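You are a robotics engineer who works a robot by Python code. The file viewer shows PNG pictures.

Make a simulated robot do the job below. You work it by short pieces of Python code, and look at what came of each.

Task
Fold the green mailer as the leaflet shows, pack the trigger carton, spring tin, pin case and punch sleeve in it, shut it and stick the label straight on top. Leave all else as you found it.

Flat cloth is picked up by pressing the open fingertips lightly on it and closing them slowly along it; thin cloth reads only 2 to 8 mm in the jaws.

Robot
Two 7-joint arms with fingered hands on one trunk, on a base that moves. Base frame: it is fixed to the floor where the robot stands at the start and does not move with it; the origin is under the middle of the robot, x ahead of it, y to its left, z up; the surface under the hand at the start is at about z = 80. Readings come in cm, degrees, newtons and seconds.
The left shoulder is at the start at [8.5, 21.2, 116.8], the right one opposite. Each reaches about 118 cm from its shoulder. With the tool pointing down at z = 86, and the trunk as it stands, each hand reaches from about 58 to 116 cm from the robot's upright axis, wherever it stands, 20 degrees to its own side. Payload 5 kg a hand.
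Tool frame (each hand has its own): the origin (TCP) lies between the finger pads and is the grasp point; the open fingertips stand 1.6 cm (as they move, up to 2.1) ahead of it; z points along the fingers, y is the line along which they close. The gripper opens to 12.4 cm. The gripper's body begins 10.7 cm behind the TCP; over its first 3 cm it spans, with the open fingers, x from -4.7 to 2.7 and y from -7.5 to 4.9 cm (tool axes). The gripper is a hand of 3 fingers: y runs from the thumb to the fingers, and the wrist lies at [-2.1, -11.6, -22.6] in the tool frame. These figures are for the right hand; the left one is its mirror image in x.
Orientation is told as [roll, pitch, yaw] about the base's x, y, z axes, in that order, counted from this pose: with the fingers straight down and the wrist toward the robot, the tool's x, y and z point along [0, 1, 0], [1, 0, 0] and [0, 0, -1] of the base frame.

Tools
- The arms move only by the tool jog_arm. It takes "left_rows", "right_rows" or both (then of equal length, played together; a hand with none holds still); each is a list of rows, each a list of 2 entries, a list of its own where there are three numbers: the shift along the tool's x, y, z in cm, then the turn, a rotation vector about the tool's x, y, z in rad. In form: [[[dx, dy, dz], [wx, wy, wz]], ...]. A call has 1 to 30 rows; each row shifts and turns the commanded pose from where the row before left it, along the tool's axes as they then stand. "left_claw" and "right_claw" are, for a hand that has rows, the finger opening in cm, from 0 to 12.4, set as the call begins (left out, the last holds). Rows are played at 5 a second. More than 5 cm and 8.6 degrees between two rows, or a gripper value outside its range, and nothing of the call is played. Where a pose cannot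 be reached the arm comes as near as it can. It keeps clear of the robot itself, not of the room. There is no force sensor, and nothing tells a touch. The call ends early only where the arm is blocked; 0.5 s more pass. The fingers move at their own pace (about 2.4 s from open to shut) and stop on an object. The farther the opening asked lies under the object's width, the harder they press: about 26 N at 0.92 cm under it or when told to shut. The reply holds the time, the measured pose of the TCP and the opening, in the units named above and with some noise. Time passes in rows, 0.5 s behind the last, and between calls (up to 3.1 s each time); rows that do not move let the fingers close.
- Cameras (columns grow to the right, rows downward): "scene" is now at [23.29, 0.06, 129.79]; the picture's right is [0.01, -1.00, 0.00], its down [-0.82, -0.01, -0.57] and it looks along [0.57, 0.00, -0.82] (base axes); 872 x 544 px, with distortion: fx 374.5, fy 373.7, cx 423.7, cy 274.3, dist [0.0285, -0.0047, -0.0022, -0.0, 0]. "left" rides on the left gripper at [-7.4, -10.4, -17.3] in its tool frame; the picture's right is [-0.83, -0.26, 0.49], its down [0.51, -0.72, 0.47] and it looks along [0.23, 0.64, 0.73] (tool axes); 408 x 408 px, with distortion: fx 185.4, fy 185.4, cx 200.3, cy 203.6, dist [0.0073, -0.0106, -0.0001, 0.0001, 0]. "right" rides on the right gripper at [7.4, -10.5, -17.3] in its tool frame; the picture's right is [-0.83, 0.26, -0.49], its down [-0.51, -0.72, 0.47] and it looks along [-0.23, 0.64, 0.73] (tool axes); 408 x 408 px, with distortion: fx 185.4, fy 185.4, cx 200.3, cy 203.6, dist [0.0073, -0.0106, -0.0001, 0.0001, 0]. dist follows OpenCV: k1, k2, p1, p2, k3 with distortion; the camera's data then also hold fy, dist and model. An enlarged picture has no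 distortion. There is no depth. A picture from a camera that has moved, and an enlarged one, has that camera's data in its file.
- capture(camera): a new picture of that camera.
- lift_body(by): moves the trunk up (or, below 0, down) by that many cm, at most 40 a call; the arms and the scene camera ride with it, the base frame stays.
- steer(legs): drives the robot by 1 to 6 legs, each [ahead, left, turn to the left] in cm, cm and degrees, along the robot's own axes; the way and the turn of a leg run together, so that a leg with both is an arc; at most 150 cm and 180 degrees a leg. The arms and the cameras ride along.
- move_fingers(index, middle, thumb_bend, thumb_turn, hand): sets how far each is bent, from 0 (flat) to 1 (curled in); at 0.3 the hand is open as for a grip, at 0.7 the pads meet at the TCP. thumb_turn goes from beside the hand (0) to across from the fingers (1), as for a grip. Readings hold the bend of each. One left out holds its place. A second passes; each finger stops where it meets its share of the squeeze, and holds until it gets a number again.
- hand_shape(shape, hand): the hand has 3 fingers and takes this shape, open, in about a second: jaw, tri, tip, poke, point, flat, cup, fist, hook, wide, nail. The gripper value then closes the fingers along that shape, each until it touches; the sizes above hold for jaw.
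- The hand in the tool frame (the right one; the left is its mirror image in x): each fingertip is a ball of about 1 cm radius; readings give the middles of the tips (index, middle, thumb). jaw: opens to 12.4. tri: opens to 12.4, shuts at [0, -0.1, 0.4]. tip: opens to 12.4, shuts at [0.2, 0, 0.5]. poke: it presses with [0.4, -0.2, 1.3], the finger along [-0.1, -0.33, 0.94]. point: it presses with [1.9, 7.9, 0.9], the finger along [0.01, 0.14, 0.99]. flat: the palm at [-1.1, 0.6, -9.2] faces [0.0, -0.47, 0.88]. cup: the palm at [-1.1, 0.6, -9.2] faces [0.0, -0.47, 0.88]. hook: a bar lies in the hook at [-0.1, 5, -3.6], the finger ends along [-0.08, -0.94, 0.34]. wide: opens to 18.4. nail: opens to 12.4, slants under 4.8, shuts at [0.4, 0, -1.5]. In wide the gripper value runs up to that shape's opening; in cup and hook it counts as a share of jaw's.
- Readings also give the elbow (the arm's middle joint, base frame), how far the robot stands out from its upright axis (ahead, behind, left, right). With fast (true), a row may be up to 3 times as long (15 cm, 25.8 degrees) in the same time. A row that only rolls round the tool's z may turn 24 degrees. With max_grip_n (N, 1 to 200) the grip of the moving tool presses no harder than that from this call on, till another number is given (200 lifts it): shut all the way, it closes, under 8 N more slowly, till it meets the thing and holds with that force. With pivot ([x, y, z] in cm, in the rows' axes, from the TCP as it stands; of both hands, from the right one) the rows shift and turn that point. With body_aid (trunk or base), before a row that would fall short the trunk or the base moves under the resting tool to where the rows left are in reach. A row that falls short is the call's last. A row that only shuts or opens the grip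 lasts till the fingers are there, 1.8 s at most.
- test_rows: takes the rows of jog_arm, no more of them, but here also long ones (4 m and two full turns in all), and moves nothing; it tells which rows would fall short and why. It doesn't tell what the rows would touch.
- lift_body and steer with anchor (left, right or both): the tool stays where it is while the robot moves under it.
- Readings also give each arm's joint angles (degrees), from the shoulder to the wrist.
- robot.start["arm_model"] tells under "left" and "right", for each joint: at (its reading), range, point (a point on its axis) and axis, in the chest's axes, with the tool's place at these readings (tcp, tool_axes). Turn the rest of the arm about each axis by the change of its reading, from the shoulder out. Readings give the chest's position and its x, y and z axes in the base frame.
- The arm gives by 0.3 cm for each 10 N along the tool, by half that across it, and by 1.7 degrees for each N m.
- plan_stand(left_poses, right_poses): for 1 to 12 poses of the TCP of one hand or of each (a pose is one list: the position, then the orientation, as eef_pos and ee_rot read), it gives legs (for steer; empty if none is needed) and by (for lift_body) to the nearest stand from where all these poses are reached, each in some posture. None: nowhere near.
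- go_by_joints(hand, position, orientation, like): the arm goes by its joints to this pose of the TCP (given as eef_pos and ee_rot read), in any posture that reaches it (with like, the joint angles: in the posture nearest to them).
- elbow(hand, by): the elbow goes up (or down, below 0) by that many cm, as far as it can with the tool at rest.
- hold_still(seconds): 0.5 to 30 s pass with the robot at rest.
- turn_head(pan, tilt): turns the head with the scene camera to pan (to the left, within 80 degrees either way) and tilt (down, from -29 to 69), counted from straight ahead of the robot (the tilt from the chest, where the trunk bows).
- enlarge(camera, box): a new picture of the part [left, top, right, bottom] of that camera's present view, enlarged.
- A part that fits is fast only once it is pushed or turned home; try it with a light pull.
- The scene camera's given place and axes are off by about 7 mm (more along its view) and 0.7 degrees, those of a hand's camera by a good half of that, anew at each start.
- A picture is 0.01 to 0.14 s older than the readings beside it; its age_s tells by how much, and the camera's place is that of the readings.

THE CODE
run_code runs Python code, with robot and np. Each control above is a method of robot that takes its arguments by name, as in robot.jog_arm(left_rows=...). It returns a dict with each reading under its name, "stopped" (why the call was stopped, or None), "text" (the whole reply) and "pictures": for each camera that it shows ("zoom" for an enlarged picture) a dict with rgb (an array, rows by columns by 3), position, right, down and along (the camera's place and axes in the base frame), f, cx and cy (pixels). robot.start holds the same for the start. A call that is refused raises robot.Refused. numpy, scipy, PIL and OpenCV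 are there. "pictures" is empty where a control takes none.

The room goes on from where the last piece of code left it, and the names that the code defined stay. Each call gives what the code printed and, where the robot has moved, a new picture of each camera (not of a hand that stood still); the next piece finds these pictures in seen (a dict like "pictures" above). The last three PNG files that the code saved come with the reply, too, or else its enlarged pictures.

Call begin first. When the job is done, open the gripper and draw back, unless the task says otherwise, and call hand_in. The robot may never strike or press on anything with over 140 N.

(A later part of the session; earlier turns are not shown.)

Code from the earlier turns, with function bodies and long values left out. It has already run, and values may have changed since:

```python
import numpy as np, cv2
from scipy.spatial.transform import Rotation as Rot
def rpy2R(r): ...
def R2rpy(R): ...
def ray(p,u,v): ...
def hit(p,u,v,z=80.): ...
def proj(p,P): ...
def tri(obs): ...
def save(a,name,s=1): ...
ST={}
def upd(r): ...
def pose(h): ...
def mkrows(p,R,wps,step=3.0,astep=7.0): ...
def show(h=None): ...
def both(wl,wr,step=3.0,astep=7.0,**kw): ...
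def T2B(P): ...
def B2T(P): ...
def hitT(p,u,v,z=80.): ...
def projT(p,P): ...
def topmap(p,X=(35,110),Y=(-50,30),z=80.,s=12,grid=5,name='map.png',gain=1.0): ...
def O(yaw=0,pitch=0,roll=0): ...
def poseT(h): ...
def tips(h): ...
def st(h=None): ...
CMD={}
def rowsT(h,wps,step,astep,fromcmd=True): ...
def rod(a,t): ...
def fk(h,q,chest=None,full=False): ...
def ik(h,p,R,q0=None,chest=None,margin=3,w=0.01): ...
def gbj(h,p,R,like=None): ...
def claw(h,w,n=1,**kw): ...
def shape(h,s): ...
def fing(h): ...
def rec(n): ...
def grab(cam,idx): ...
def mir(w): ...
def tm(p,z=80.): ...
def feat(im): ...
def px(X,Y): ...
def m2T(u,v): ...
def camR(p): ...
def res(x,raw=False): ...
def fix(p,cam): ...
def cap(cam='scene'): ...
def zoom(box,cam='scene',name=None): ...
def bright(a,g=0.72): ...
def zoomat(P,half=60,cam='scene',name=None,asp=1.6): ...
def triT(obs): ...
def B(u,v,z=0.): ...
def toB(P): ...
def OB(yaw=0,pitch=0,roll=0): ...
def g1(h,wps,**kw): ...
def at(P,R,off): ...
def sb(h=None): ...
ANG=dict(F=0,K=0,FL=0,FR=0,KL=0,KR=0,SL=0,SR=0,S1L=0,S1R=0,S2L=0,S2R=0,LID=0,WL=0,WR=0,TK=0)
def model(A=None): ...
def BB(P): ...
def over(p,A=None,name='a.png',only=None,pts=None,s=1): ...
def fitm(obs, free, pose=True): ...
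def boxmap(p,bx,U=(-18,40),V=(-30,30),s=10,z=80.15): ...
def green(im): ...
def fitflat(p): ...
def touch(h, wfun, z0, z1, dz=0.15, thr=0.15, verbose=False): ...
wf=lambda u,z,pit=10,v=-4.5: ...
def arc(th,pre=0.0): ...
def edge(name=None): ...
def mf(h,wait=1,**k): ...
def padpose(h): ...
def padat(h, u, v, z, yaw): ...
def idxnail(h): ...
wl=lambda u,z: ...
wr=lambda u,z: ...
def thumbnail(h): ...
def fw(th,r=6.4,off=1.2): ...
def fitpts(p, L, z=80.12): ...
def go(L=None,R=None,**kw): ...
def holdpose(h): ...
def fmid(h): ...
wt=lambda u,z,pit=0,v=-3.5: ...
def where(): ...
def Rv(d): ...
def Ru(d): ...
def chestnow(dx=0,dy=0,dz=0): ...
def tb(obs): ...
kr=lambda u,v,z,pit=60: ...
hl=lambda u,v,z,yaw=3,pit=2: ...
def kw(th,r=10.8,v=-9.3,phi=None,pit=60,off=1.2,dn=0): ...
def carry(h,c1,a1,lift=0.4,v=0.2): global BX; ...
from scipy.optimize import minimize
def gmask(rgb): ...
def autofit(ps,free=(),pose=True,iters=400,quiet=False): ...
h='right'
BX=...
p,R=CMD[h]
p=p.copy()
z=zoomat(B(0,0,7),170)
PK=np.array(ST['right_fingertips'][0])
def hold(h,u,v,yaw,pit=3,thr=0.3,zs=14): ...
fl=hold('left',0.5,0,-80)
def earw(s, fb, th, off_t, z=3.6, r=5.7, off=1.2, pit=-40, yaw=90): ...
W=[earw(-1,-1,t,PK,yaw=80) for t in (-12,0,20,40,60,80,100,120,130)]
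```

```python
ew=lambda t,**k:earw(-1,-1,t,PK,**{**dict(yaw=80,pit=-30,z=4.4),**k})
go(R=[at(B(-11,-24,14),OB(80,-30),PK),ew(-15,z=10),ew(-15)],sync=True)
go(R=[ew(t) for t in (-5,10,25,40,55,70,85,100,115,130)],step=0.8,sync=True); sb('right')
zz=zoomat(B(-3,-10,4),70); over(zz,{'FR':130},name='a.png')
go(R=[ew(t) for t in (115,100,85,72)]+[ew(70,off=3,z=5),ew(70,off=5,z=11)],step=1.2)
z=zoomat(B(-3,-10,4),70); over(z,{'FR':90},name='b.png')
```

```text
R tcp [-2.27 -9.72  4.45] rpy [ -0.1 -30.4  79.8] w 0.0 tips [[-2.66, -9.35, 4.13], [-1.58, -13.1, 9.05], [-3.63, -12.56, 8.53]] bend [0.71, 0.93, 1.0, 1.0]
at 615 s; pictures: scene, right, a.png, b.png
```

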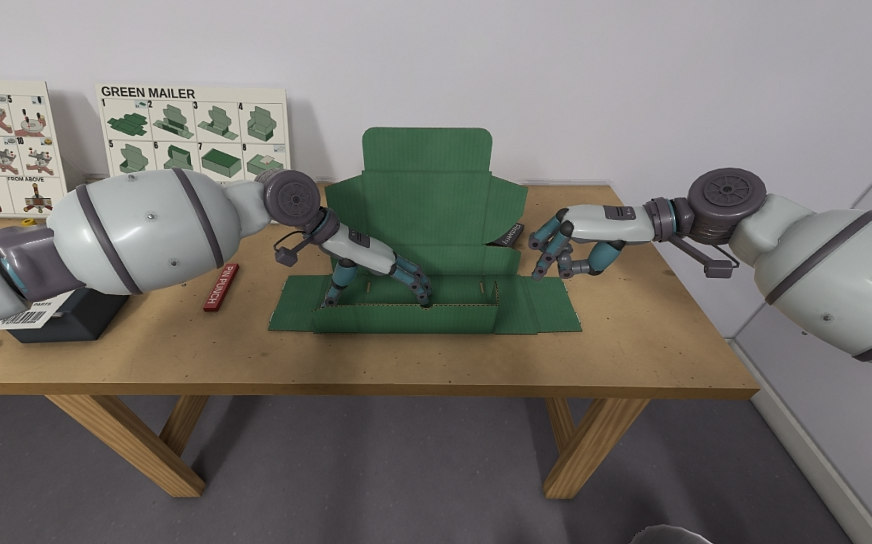

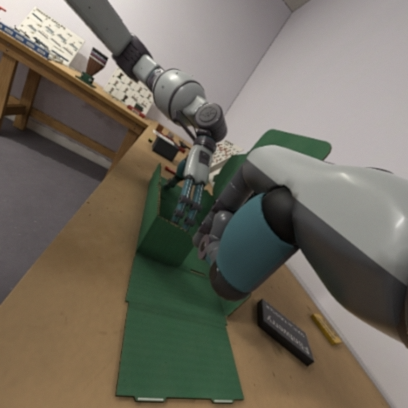

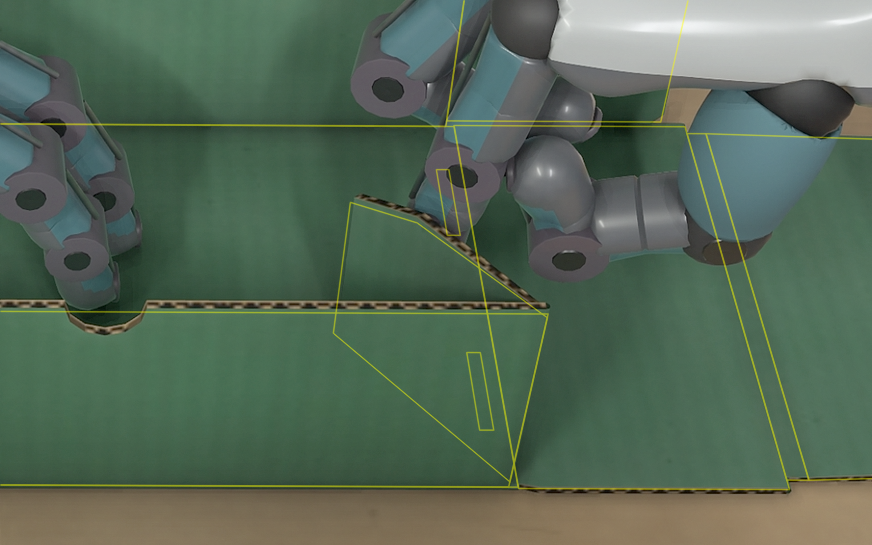

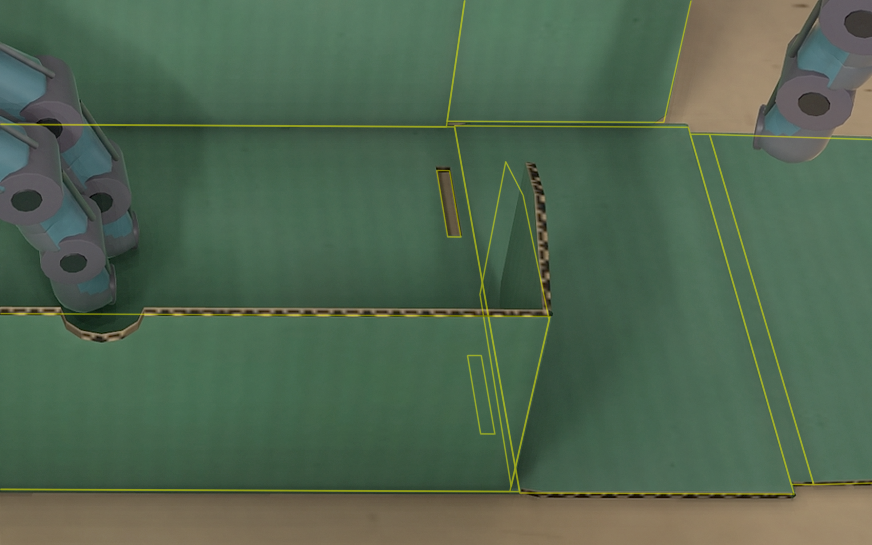

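```python
go(R=[ew(70,off=3,z=5),ew(75)]+[ew(t) for t in (90,105,120,130,138,125,105,88,75)]+[ew(70,off=4,z=5),ew(70,off=9,z=8)],step=1)
def kbw(s,off_t):
    return lambda t,**k:earw(s,1,t,off_t,**{**dict(yaw=90,pit=float(np.interp(t,[45,100],[-45,-30])),z=4.4),**k})
eb=kbw(-1,PK)
go(R=[at(B(3,-25,7),OB(90,-45),PK),at(B(10.5,-24,5.5),OB(90,-45),PK),eb(-15)],step=2)
go(R=[eb(t) for t in (-5,10,25,40,55,70,85,100,115,130,138)],step=0.8,sync=True); sb('right')
zz=zoomat(B(2,-10,4),70); over(zz,{'FR':90,'KR':138},name='a.png')
go(R=[eb(t) for t in (125,110,95,80)]+[eb(75,off=3,z=5),eb(75,off=10,z=11)],step=1.2)
z=zoomat(B(0,-10,4),70); over(z,{'FR':90,'KR':90},name='b.png')
```

```text
R tcp [ 3.52 -8.85  4.78] rpy [ -0.3 -30.   89.9] w 0.0 tips [[3.09, -8.65, 4.42], [4.77, -12.03, 9.41], [2.66, -11.75, 8.81]] bend [0.71, 0.93, 1.0, 1.0]
at 635 s; pictures: scene, right, a.png, b.png
```

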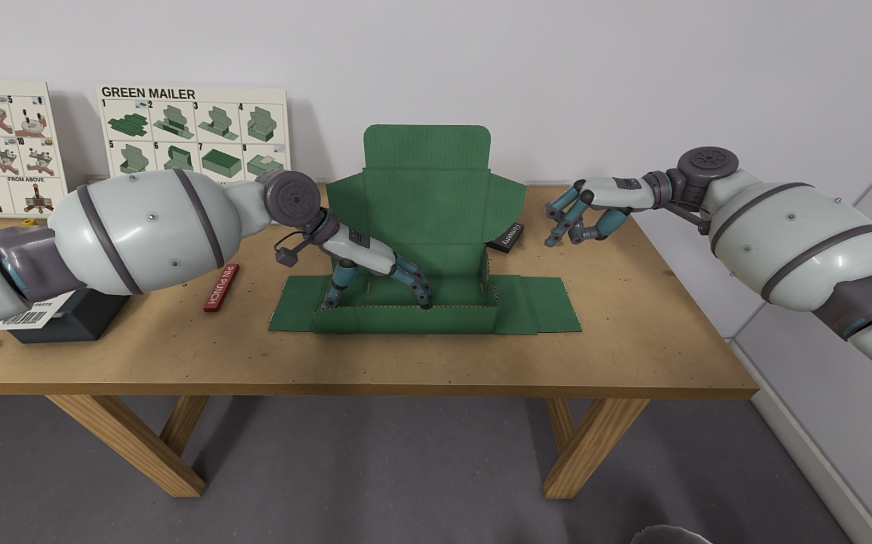

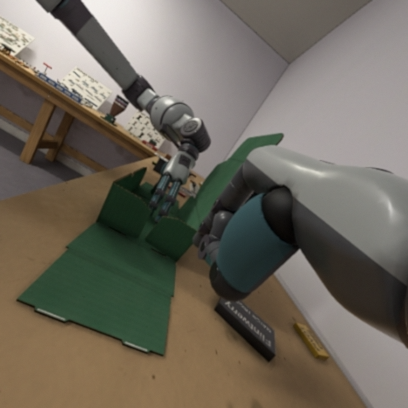

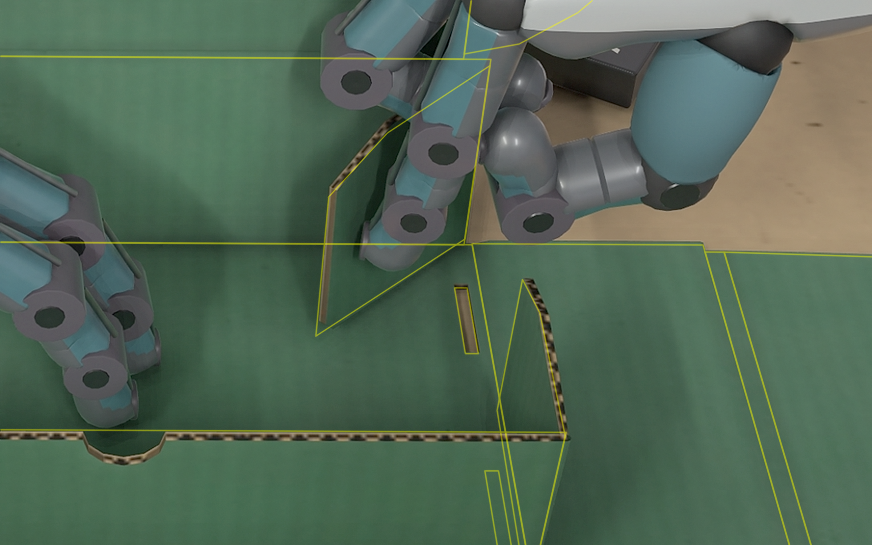

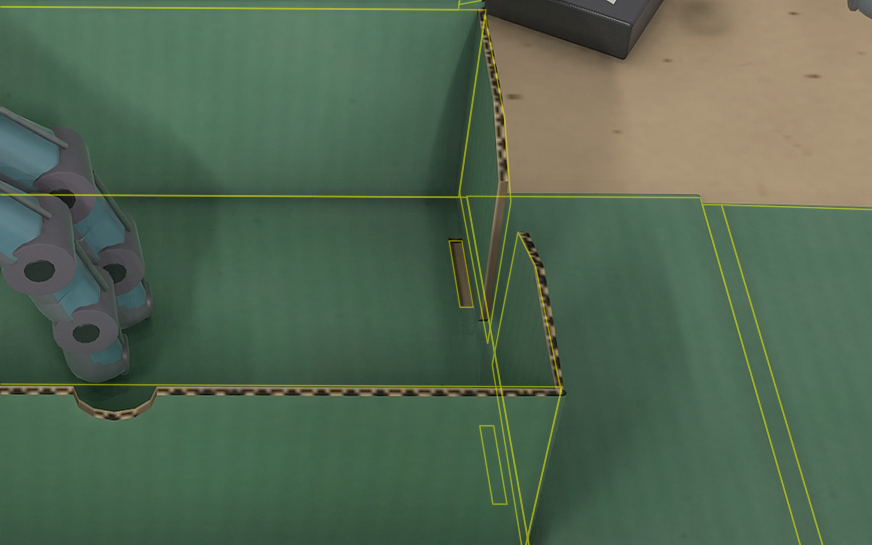

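```python
go(L=[fl(14),at(B(-11,24,15),OB(-80,-30),[0,0,0])],R=[(B(-3,-22,20),OB(80))],step=2.5)
padpose('right'); shape('left','poke'); upd(robot.hold_still(seconds=1.5)); fing('left')
PKL=np.array(ST['left_fingertips'][0])
fr=hold('right',0.5,0.3,82,zs=15)
z=zoomat(B(0,0,7),170); autofit(z,['K']); 
ANG.update(FR=90,KR=90); autofit(z,['F','K']); over(z,name='a.png')
```

```text
right fingers 15.07 [0.24, 0.14, 0.18, 0.98] [[1.08, 8.03, 0.0], [-1.67, 10.56, -0.45], [0.18, -8.54, -0.38]]
left poke 0.0 [0.71, 0.93, 1.0, 1.0] [[-0.61, -0.02, 0.35], [1.31, -0.52, -5.59], [-0.91, -0.48, -4.87]]
err right [ 0.26 -0.05 -0.18] 0.8
err right [ 0.22 -0.02 -0.24] 0.9
err right [ 0.07  0.09 -0.49] 1.1
hold 0.55 0.38
c [ 59.76 -25.99] a 0.5 {'K': 84.8}
c [ 59.76 -26.  ] a 0.52 {'F': 87.6, 'K': 84.9}
at 654 s; pictures: scene, right, left, a.png
```

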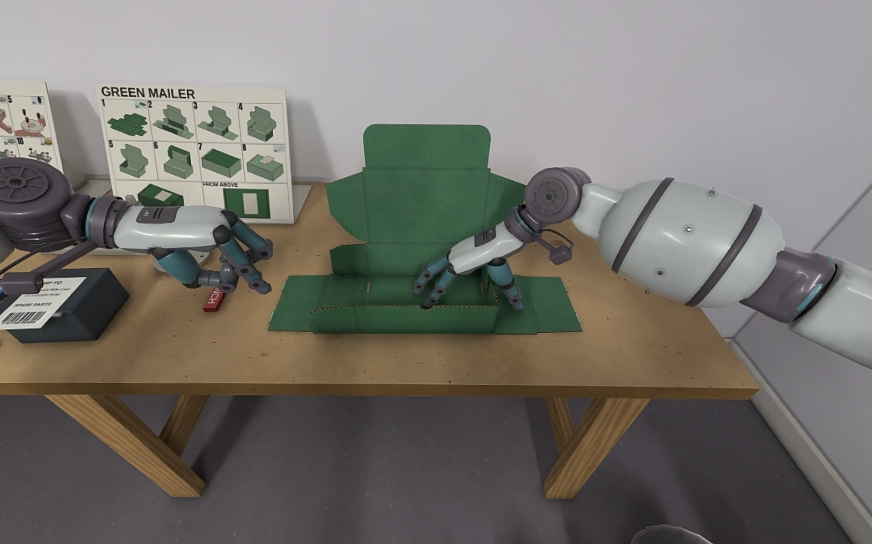

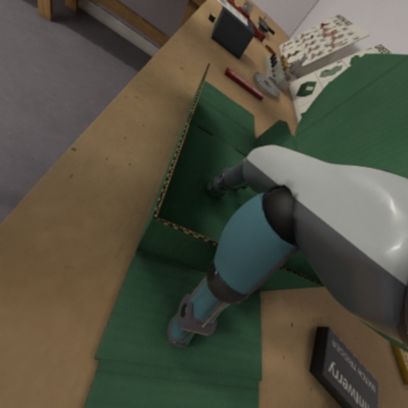

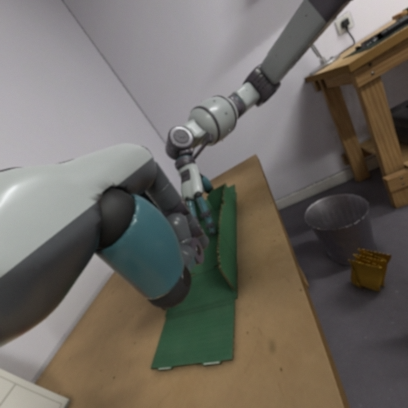

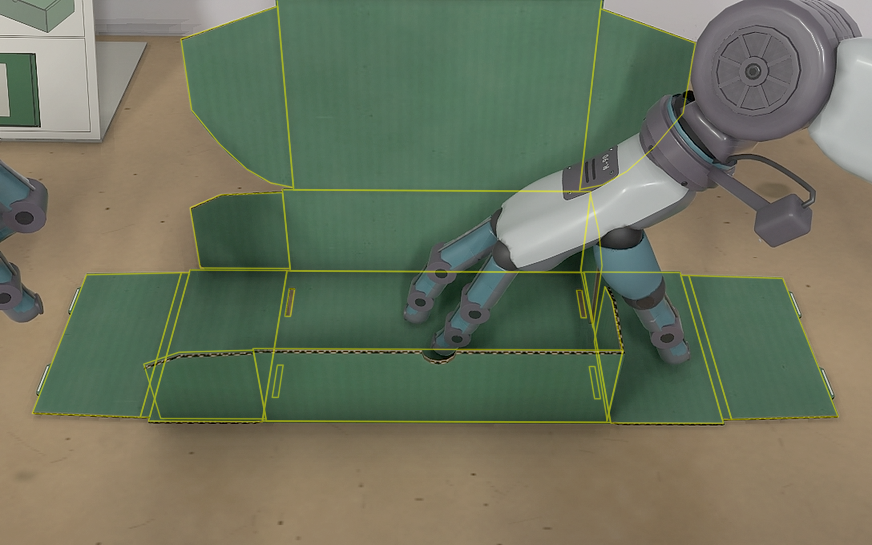

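```python
OBST={'disp':([44,29.5,80],[63,44,88.5]),'rack':([70,31,80],[82,58,92]),'disc':([65,19,80],[78,32,82]),'leaf':([85,5.5,80],[104,42,110]),'wall':([104,-100,0],[120,100,200]),'table':([41.8,-78,70],[104,150,80])}
def armsph(h,q):
    p,R,J=fk(h,q,full=True); m=1 if h=='right' else -1
    S=[(J[3]+(J[5]-J[3])*t,r) for t,r in [(0,6),(.2,5),(.4,6),(.55,7),(.7,6.5),(.85,5),(1,5.5)]]
    S+=[(p+R@np.array([m*a,b,c]),r) for a,b,c,r in [(7.4,-10.5,-17.3,2.6),(-1.8,-7.5,-18,4),(-1,-3,-15,3.3),(0,-4.5,-12,2.4)]]
    return S
def clear(h,W,verbose=True):
    q=ST[h+'_joint angles']; best={}
    for p,R in W:
        q,e=ik(h,p,R,q)
        if e>0.3: print('IK short',round(e,2),q.round(0))
        for i,(c,r) in enumerate(armsph(h,q)):
            for k,(lo,hi) in OBST.items():
                d=np.linalg.norm(np.maximum(0,np.maximum(np.array(lo)-c,c-np.array(hi))))-r
                if d<best.get(k,(99,))[0]: best[k]=(round(float(d),1),i)
    print(h,{k:v for k,v in best.items() if v[0]<8},q.round(0))
ew=lambda t,**k:earw(1,-1,t,PKL,**{**dict(yaw=80,pit=-30,z=4.4),**k})
eb=kbw(1,PKL)
clear('left',[ew(t) for t in (-15,30,90,138)]); clear('left',[at(B(3,25,7),OB(-90,-45),PKL),at(B(10.5,24,5.5),OB(-90,-45),PKL)]+[eb(t) for t in (-15,30,90,138)])
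go(L=[ew(-15,z=10),ew(-15)],sync=True)
go(L=[ew(t) for t in (-5,10,25,40,55,70,85,100,115,130,138)],step=0.8,sync=True); sb('left')
go(L=[ew(t) for t in (125,110,95,80)]+[ew(72,off=3,z=5),ew(70,off=8,z=9)],step=1.2)
z=zoomat(B(-3,10,4),70); over(z,{'FL':90},name='b.png')
```

```text
left {} [ 91.  53. -71.  99. 128. -40. -65.]
left {'disp': (2.0, 3), 'rack': (3.2, 6), 'disc': (5.4, 6), 'leaf': (6.9, 6), 'table': (6.9, 7)} [ 94.  43. -69.  81. 134. -57. -76.]
L tcp [-2.41  8.73  4.81] rpy [ -0.2 -29.9 -80. ] w 0.0 tips [[-2.7, 8.37, 4.42], [-1.66, 12.15, 9.39], [-3.77, 11.49, 8.85]] bend [0.71, 0.93, 1.0, 1.0]
at 665 s; pictures: scene, right, left, b.png
```

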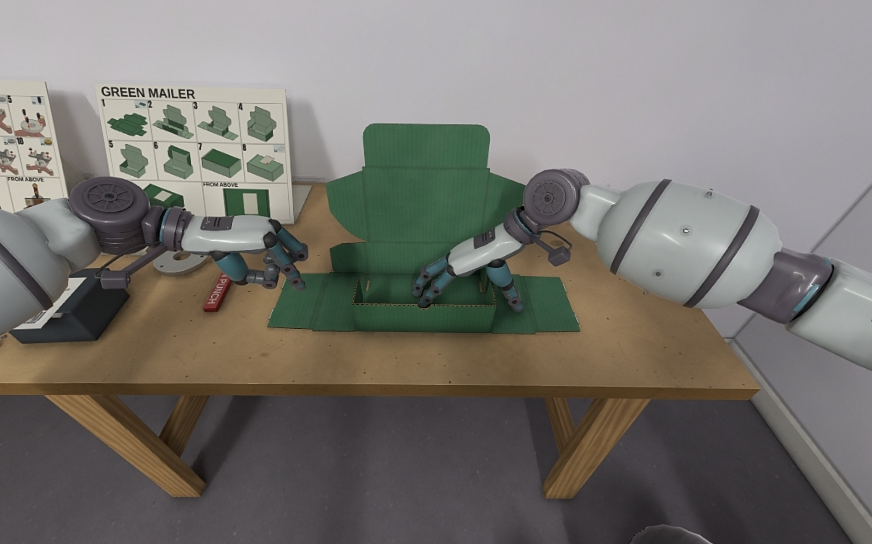

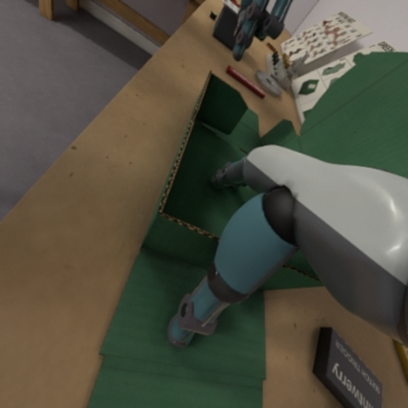

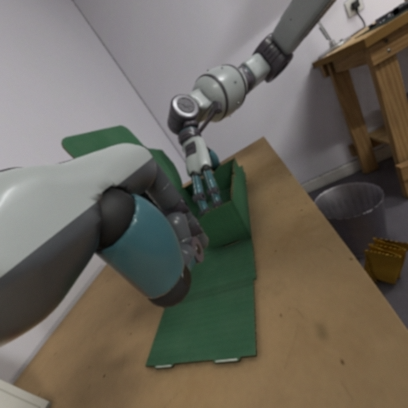

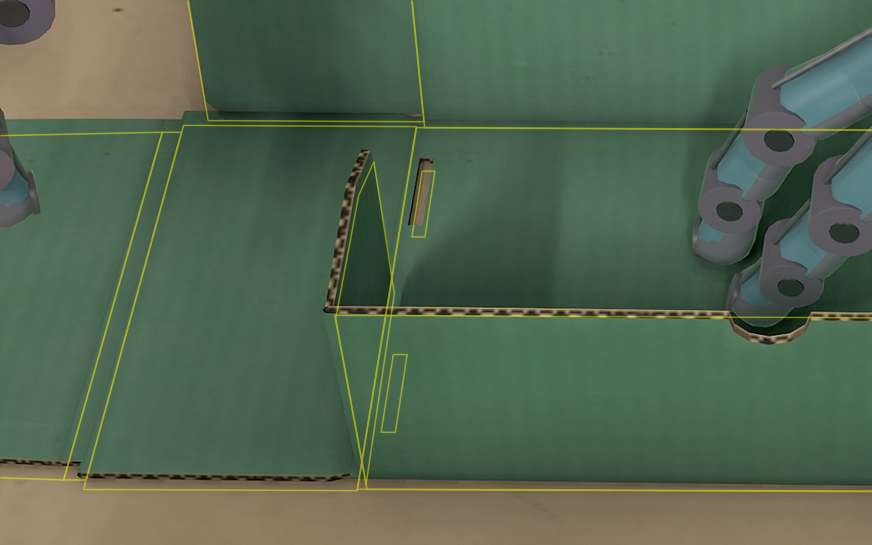

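```python
ANG['FL']=90
z=zoomat(B(0,0,7),170); autofit(z,['K'])
eb=lambda t,**k:earw(1,1,t,PKL,**{**dict(yaw=90,pit=float(np.interp(t,[45,100],[-36,-30])),z=4.4,r=float(np.interp(t,[30,70],[6.1,5.7]))),**k})
W0=[at(B(3,23,8),OB(-90,-36),PKL),at(B(10.8,22.5,6),OB(-90,-36),PKL),eb(-17)]
clear('left',W0)
go(L=W0,step=2,sync=True)
go(L=[eb(t) for t in (-5,10,25,40,55,70,85,100,115,130,138)],step=0.8,sync=True); sb('left')
go(L=[eb(t) for t in (125,110,95,80)]+[eb(75,off=3,z=5),eb(75,off=10,z=12)],step=1.2)
go(R=[fr(15),(B(-3,-30,22),OB(70))],step=2.5)
ANG['KL']=90
z=zoomat(B(0,0,7),150); autofit(z,['F','K']); over(z,name='b.png')
```

```text
c [ 60.13 -25.79] a -0.06 {'K': 85.2}
left {'disp': (6.2, 3), 'rack': (7.3, 6), 'leaf': (5.8, 6)} [ 95.  37. -64.  55. 141. -75. -90.]
L tcp [3.75 8.67 4.54] rpy [ -0.2 -30.7 -89.7] w 0.0 tips [[3.15, 8.97, 4.3], [5.02, 11.89, 9.03], [2.92, 11.58, 8.63]] bend [0.73, 0.93, 1.0, 1.0]
c [ 56.16 -34.97] a 1.85 {'F': 110.5, 'K': 86.6}
at 682 s; pictures: scene, right, left, b.png
```

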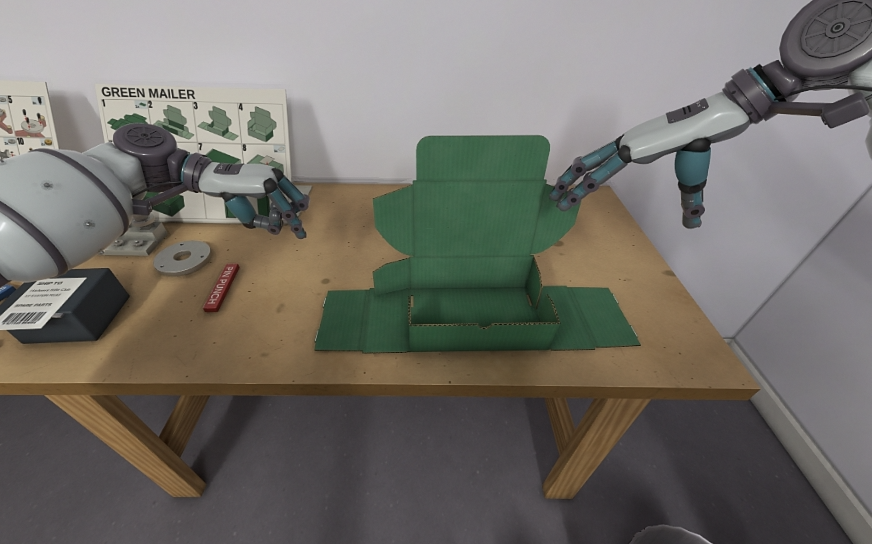

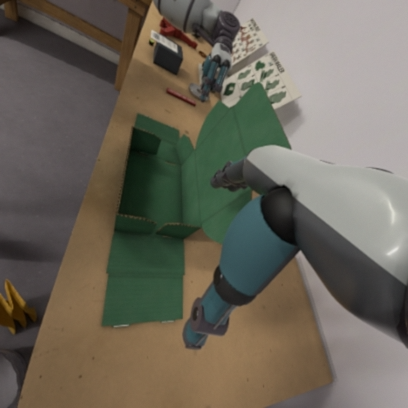

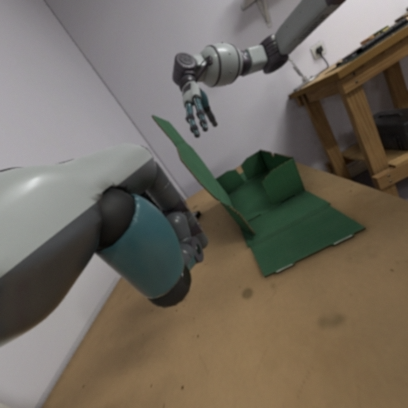

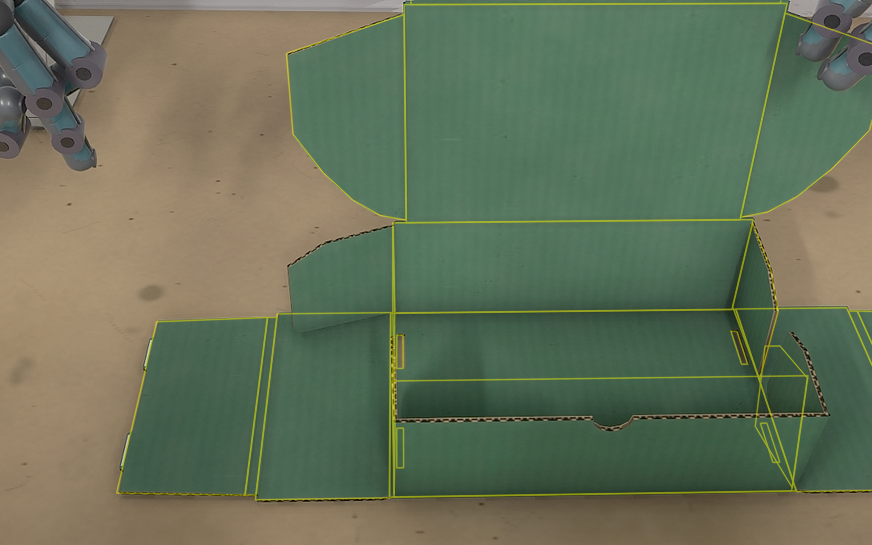

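```python
ANG['F']=87;ANG['KL']=22
z1=zoomat(B(6,15,3),55,name='a.png'); z2=zoomat(B(6,15,4),35,'left'); save(bright(z2['rgb']),'b.png',1.5)
fing('right'); fing('left')
```

```text
right fingers 16.05 [0.19, 0.14, 0.21, 1.0] [[1.12, 9.09, -0.57], [-1.6, 10.41, -0.41], [-1.13, -8.32, -0.47]]
left poke 0.0 [0.71, 0.93, 1.0, 1.0] [[-0.49, 0.1, 0.47], [1.29, -0.46, -5.55], [-0.83, -0.42, -5.0]]
at 682 s; pictures: a.png, b.png
```

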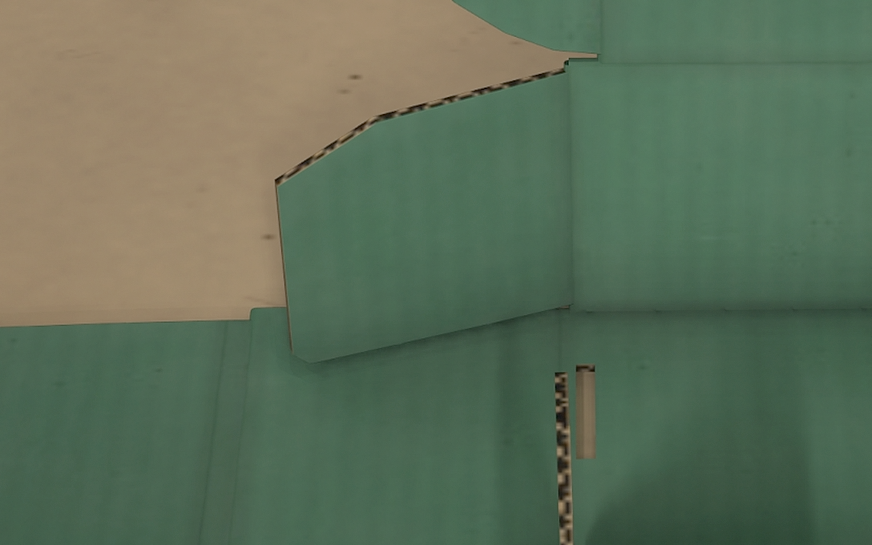

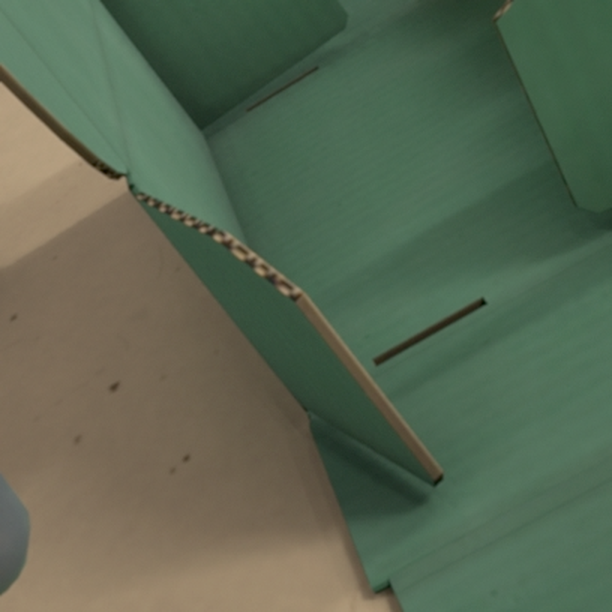

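```python
r=upd(robot.steer(legs=[[-3,-9.5,0]],anchor='both')); CMD.clear(); where()
claw('right',12.4,1,max_grip_n=200); claw('left',0,1,max_grip_n=200); shape('left','poke'); upd(robot.hold_still(seconds=1)); fing('left'); PKL=np.array(ST['left_fingertips'][0])
def padpose(h):
    shape(h,'jaw'); claw(h,12.4,8); mf(h,wait=2,index=0.17,middle=0.125,thumb_bend=0.17,thumb_turn=1.0)
padpose('right')
fr=hold('right',0.5,0.3,82,zs=17); sb('right')
z=zoomat(B(0,0,7),170); autofit(z,['K','KL'])
eb=lambda t,**k:earw(1,1,t,PKL,**{**dict(yaw=90,pit=float(np.interp(t,[45,100],[-45,-30])),z=4.4,r=5.6),**k})
W0=[at(B(3,25,8),OB(-90,-45),PKL),at(B(9.5,23,5.5),OB(-90,-45),PKL),eb(5)]
clear('left',W0)
go(L=W0,step=2,sync=True)
go(L=[eb(t) for t in (15,30,45)],step=0.8,sync=True); sb('left')
z=zoomat(B(6,14,6),70); over(z,{'KL':45},name='a.png')
```

```text
robot [-17.82 -34.9 ] 0.10000000000000142 cam [  6.35 -34.97 132.98]
left poke 0.0 [0.71, 0.93, 1.0, 1.0] [[-0.49, 0.1, 0.47], [1.29, -0.46, -5.55], [-0.83, -0.42, -5.0]]
right fingers 16.39 [0.17, 0.12, 0.21, 0.98] [[1.24, 9.26, -0.67], [-1.46, 10.96, -0.66], [0.08, -8.63, -0.25]]
err right [-0.06  0.08 -0.31] 1.0
err right [-0.05 -0.09 -0.64] 1.1
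hold 0.35 0.61
R tcp [-0.96 -9.63  0.86] rpy [-0.1  1.9 82.2] w 16.52 tips [[-0.91, -0.19, 1.35], [2.02, 1.01, 1.15], [-2.21, -18.17, 1.45]] bend [0.17, 0.12, 0.16, 1.0]
c [ 56.15 -35.02] a 1.88 {'K': 86.3, 'KL': 22.0}
left {'disc': (7.5, 6), 'table': (6.9, 7)} [ 88.  42. -60.  63. 149. -72. -93.]
L tcp [ 5.21 16.97  4.58] rpy [  0.1 -45.1 -90.1] w 0.0 tips [[4.71, 16.66, 4.27], [6.49, 21.23, 8.17], [4.37, 20.81, 7.81]] bend [0.71, 0.93, 1.0, 1.0]
at 708 s; pictures: scene, right, left, a.png
```

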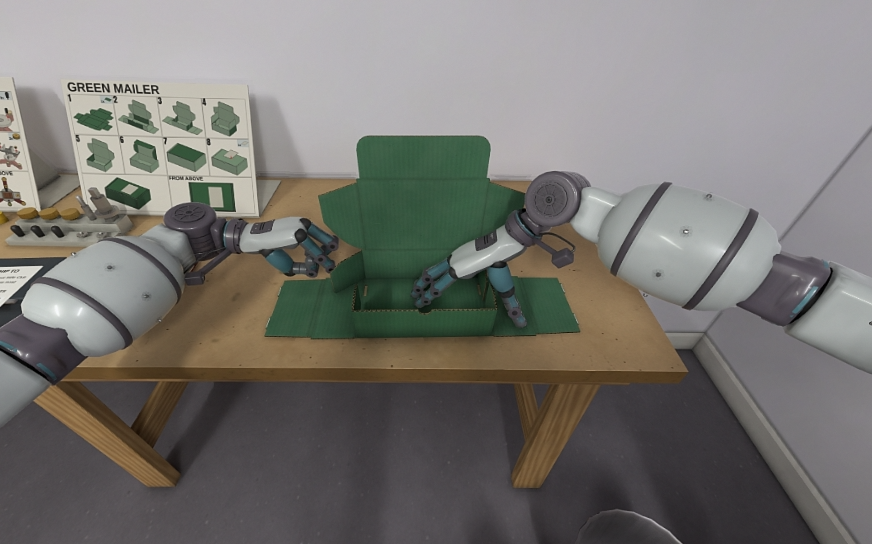

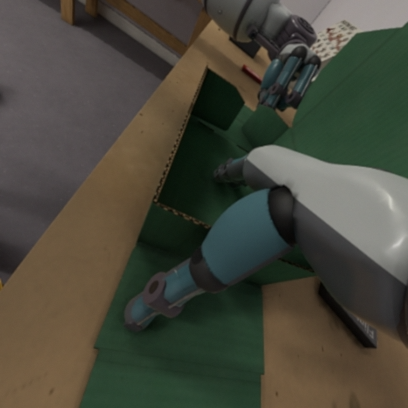

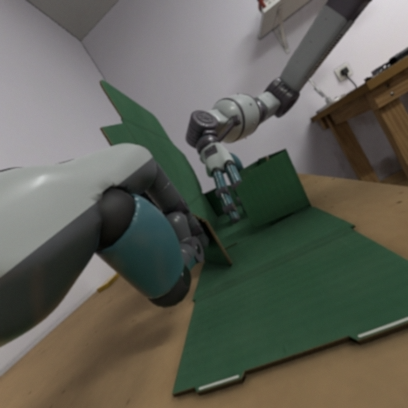

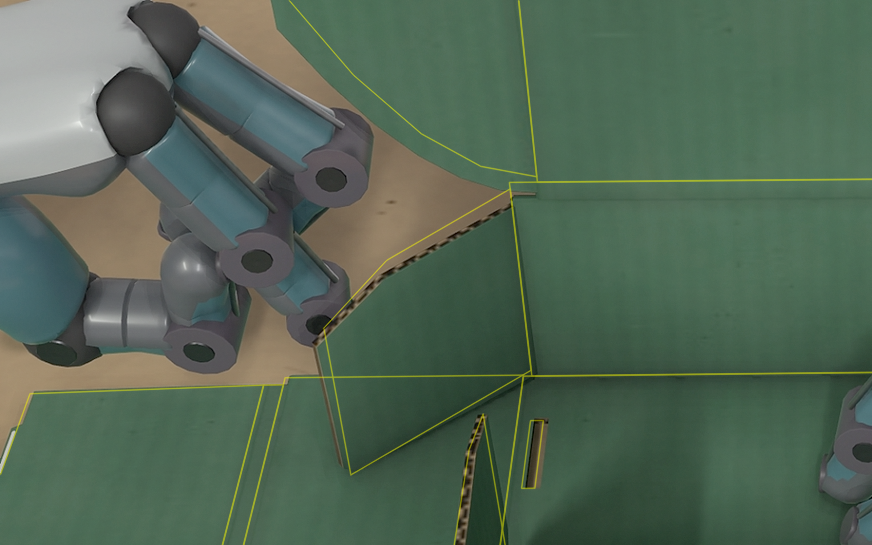

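```python
def eb2(t,**k):
    p,R=eb(t,**k); tip=p+R@PKL; R2=Rv(float(np.interp(t,[45,75],[0,14])))@R; return at(tip,R2,PKL)
go(L=[eb2(t) for t in (55,65,75,85)],step=0.6,astep=3); sb('left')
z=zoomat(B(4,12,6),70); over(z,{'KL':85},name='a.png')
```

```text
L tcp [ 2.79 13.87  4.72] rpy [ 16.6 -33.  -99.4] w 0.0 tips [[2.31, 14.39, 4.1], [3.01, 17.36, 9.24], [1.05, 17.03, 8.31]] bend [0.73, 0.93, 1.0, 1.0]
at 710 s; pictures: scene, right, left, a.png
```

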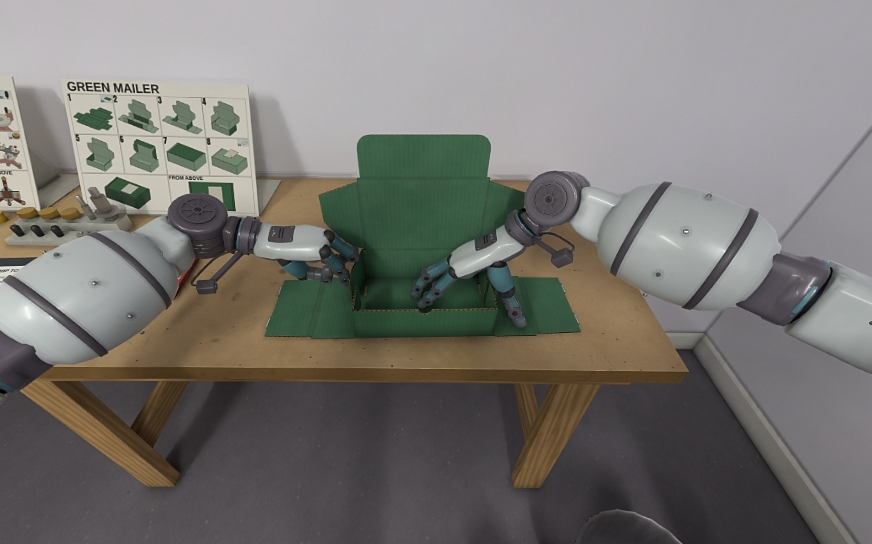

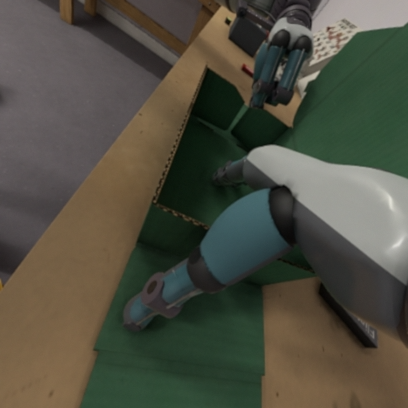

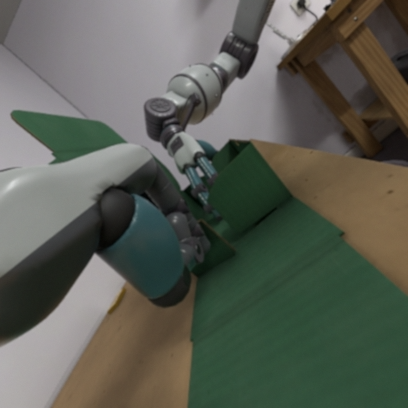

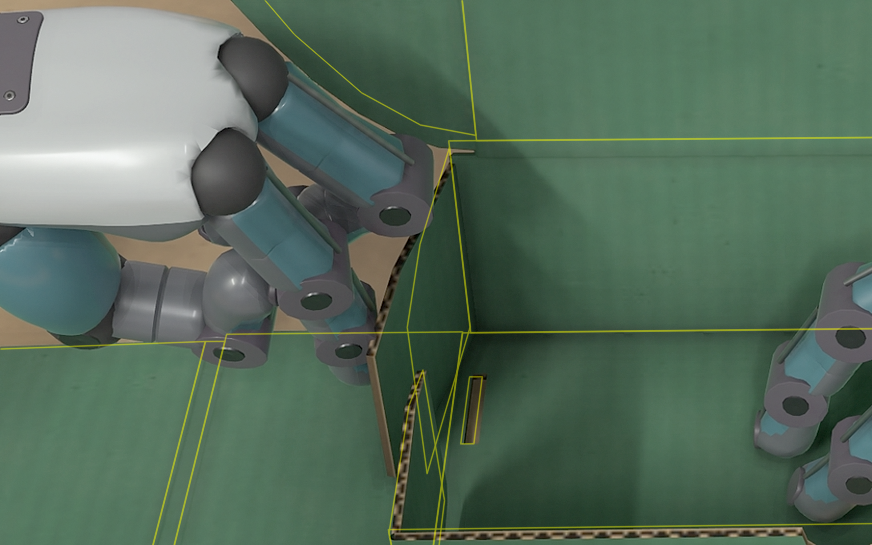

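```python
go(L=[eb2(70,z=4.4),eb2(55,z=3.6)],step=0.6); sb('left')
z=zoomat(B(4,12,6),70); over(z,{'KL':55},name='a.png')
go(L=[eb2(t,z=zz_) for t,zz_ in ((65,3.7),(75,3.9),(85,4.1),(95,4.3))],step=0.5); sb('left')
z=zoomat(B(4,12,6),70); over(z,{'KL':95},name='b.png')
```

```text
err left [-0.16 -0.18  0.26] 0.3
L tcp [ 4.53 16.63  3.66] rpy [  6.3 -41.9 -94.5] w 0.0 tips [[4.13, 16.3, 3.4], [5.52, 20.69, 7.56], [3.44, 20.3, 7.01]] bend [0.71, 0.93, 1.0, 1.0]
L tcp [ 2.55 13.02  4.76] rpy [ 16.5 -30.5 -98.5] w 0.0 tips [[2.21, 12.73, 4.39], [2.7, 16.32, 9.43], [0.67, 16.04, 8.4]] bend [0.71, 0.93, 1.0, 1.0]
at 715 s; pictures: scene, left, a.png, b.png
```

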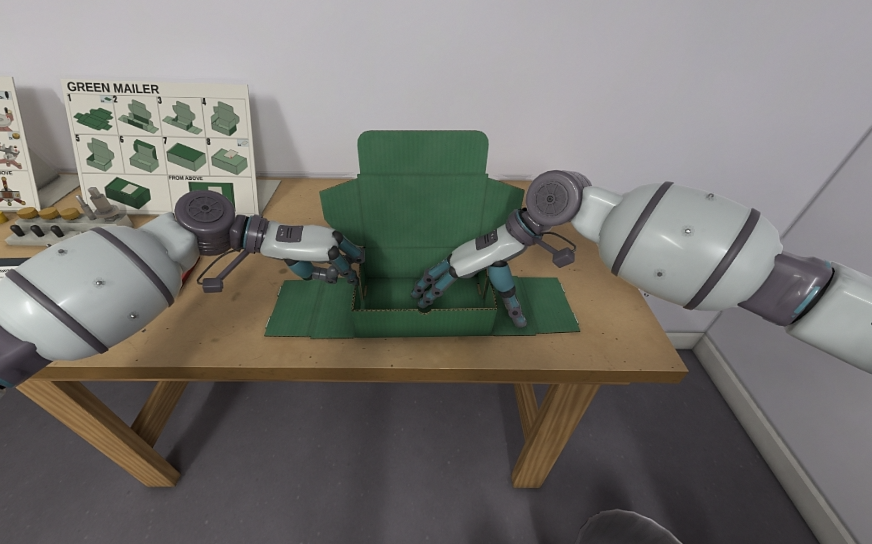

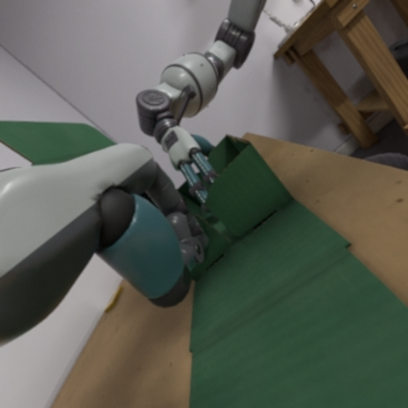

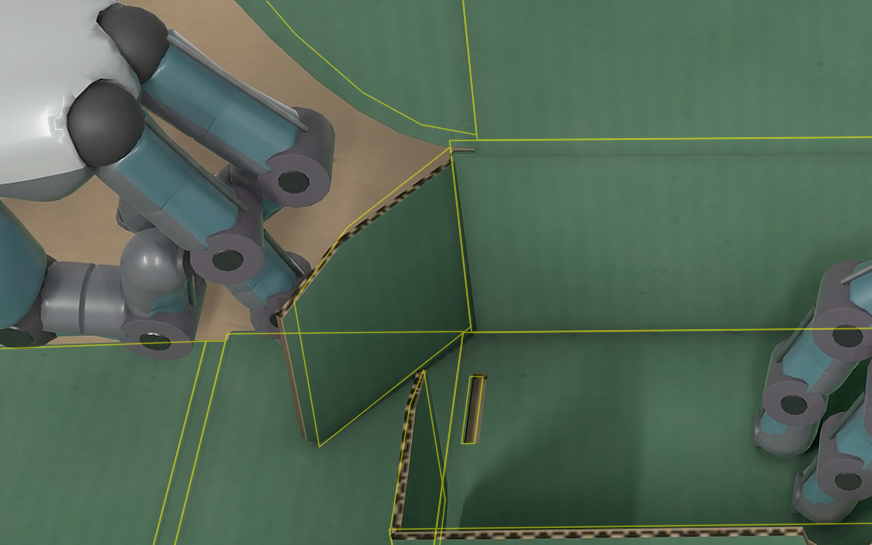

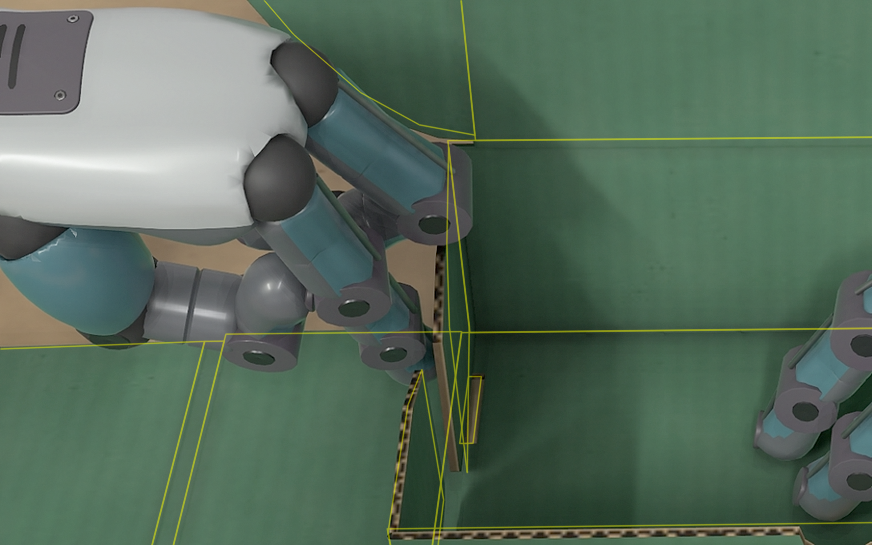

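```python
def eb3(t,lean,**k):
    p,R=eb(t,**k); tip=p+R@PKL; return at(tip,Rv(lean)@R,PKL)
go(L=[eb3(t,l,z=zz_) for t,l,zz_ in ((105,8,4.45),(115,5,4.55),(125,3,4.6),(133,3,4.6),(140,3,4.6))],step=0.5,astep=3); sb('left')
z=zoomat(B(4,12,6),70); over(z,{'KL':138},name='a.png')
go(L=[eb3(t,5,z=4.6) for t in (125,110,95,80)]+[eb(75,off=3,z=5),eb(75,off=10,z=12)],step=1.2)
go(R=[fr(17),(B(-3,-30,22),OB(70))],step=2.5)
ANG['KL']=90
z=zoomat(B(0,0,7),150); autofit(z,['K']); over(z,name='b.png')
```

```text
L tcp [3.85 8.68 4.97] rpy [  3.6 -30.  -92.3] w 0.0 tips [[3.45, 8.4, 4.66], [4.92, 11.85, 9.61], [2.73, 11.61, 8.98]] bend [0.71, 0.93, 1.0, 1.0]
c [ 56.13 -35.28] a 1.53 {'K': 84.2}
at 727 s; pictures: scene, right, left, a.png, b.png
```

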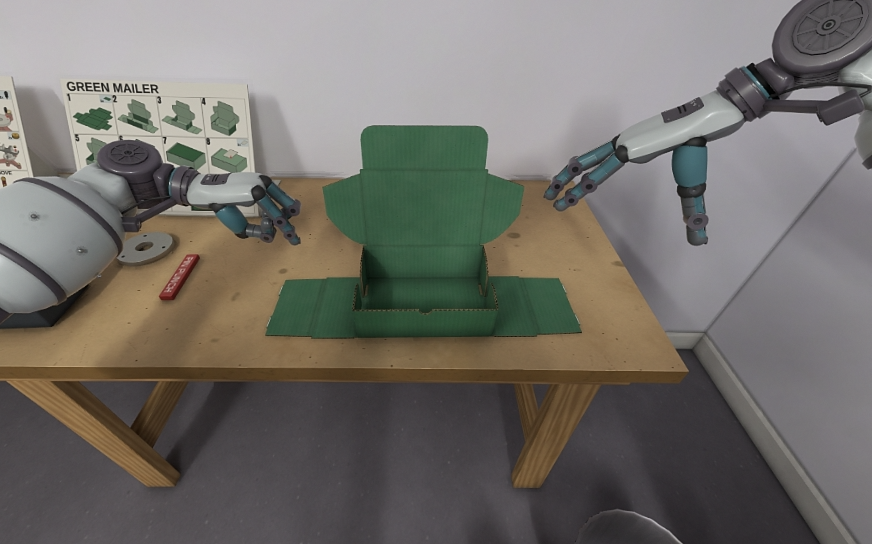

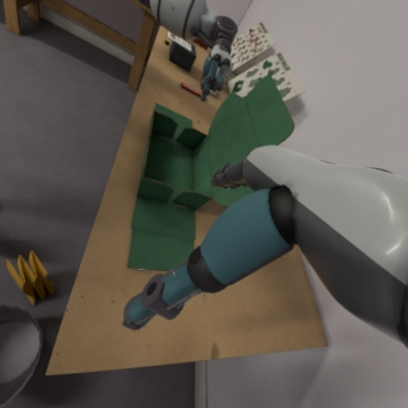

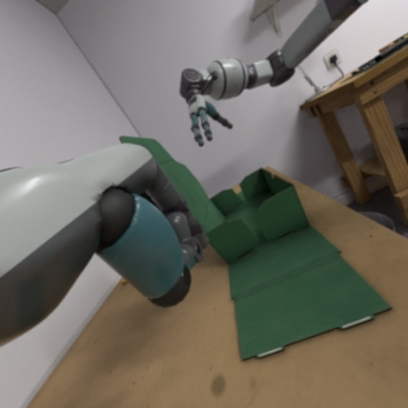

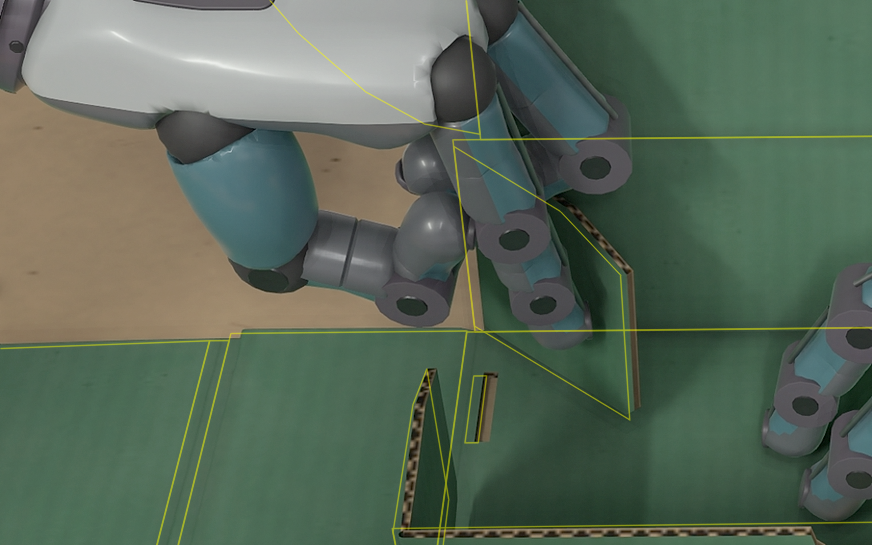

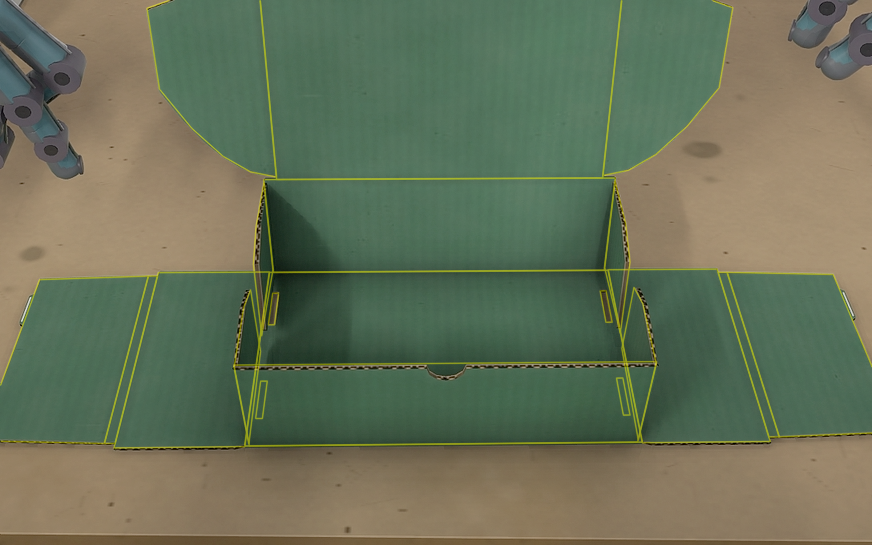

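```python
shape('left','jaw'); shape('right','jaw')
go(L=[(B(-8,14,17),OB(-20)),(B(-8.1,0,14),OB(0))],R=[(B(-4,-36,20),OB(0)),(B(-4,-36,14),OB(-60,40)),(B(-4,-34,8),OB(-90,60))],left_claw=4,right_claw=6,sync=True,step=2.5)
FT=fmid('right'); fing('right'); st('right')
go(L=[(B(-8.1,-0.2,5.0),OB(0))],sync=True,step=1.5)
claw('left',0,6,max_grip_n=20)
def tiltw(h,roll):
    t=np.arcsin(h/15.6); P=np.array([7.8-15.9*np.cos(t)+5*np.sin(t),-0.2,15.9*np.sin(t)+5*np.cos(t)])
    return (B(P[0],P[1]+np.radians(-roll)*5,P[2]+abs(np.radians(roll))*12),Ru(roll)@OB(0,np.degrees(t)*0.8))
Lw=[tiltw(h,-h) for h in (1,2,3,4,5)]
go(L=Lw,step=0.7); sb('left')
z=zoomat(B(0,-20,3),90,name='a.png'); z2=zoomat(B(0,-24,3),90,'left','b.png'); z3=zoomat(B(0,-24,3),110,'right','c.png')
```

```text
right jaw 5.97 [0.51, 0.51, 0.5, 1.0] [[0.8, 3.89, 0.57], [-1.54, 4.0, 0.48], [0.01, -4.11, 0.34]]
R [ 53.22 -69.54  88.06] rpy [ -0.1  60.  -88.6] w 5.97 tips [[54.05, -70.97, 84.41], [51.72, -71.17, 84.36], [53.17, -67.19, 91.45]] J [95.4, 68.5, -65.6, 96.0, 101.8, -81.5, 112.7]
L tcp [-5.71  0.29 10.99] rpy [-5.3 14.9 -1.1] w 0.03 tips [[-5.28, -0.58, 10.37], [-5.29, 1.64, 10.29], [-6.8, 0.24, 10.97]] bend [0.71, 0.71, 0.69, 1.0]
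at 742 s; pictures: scene, right, left, a.png, b.png, c.png
```

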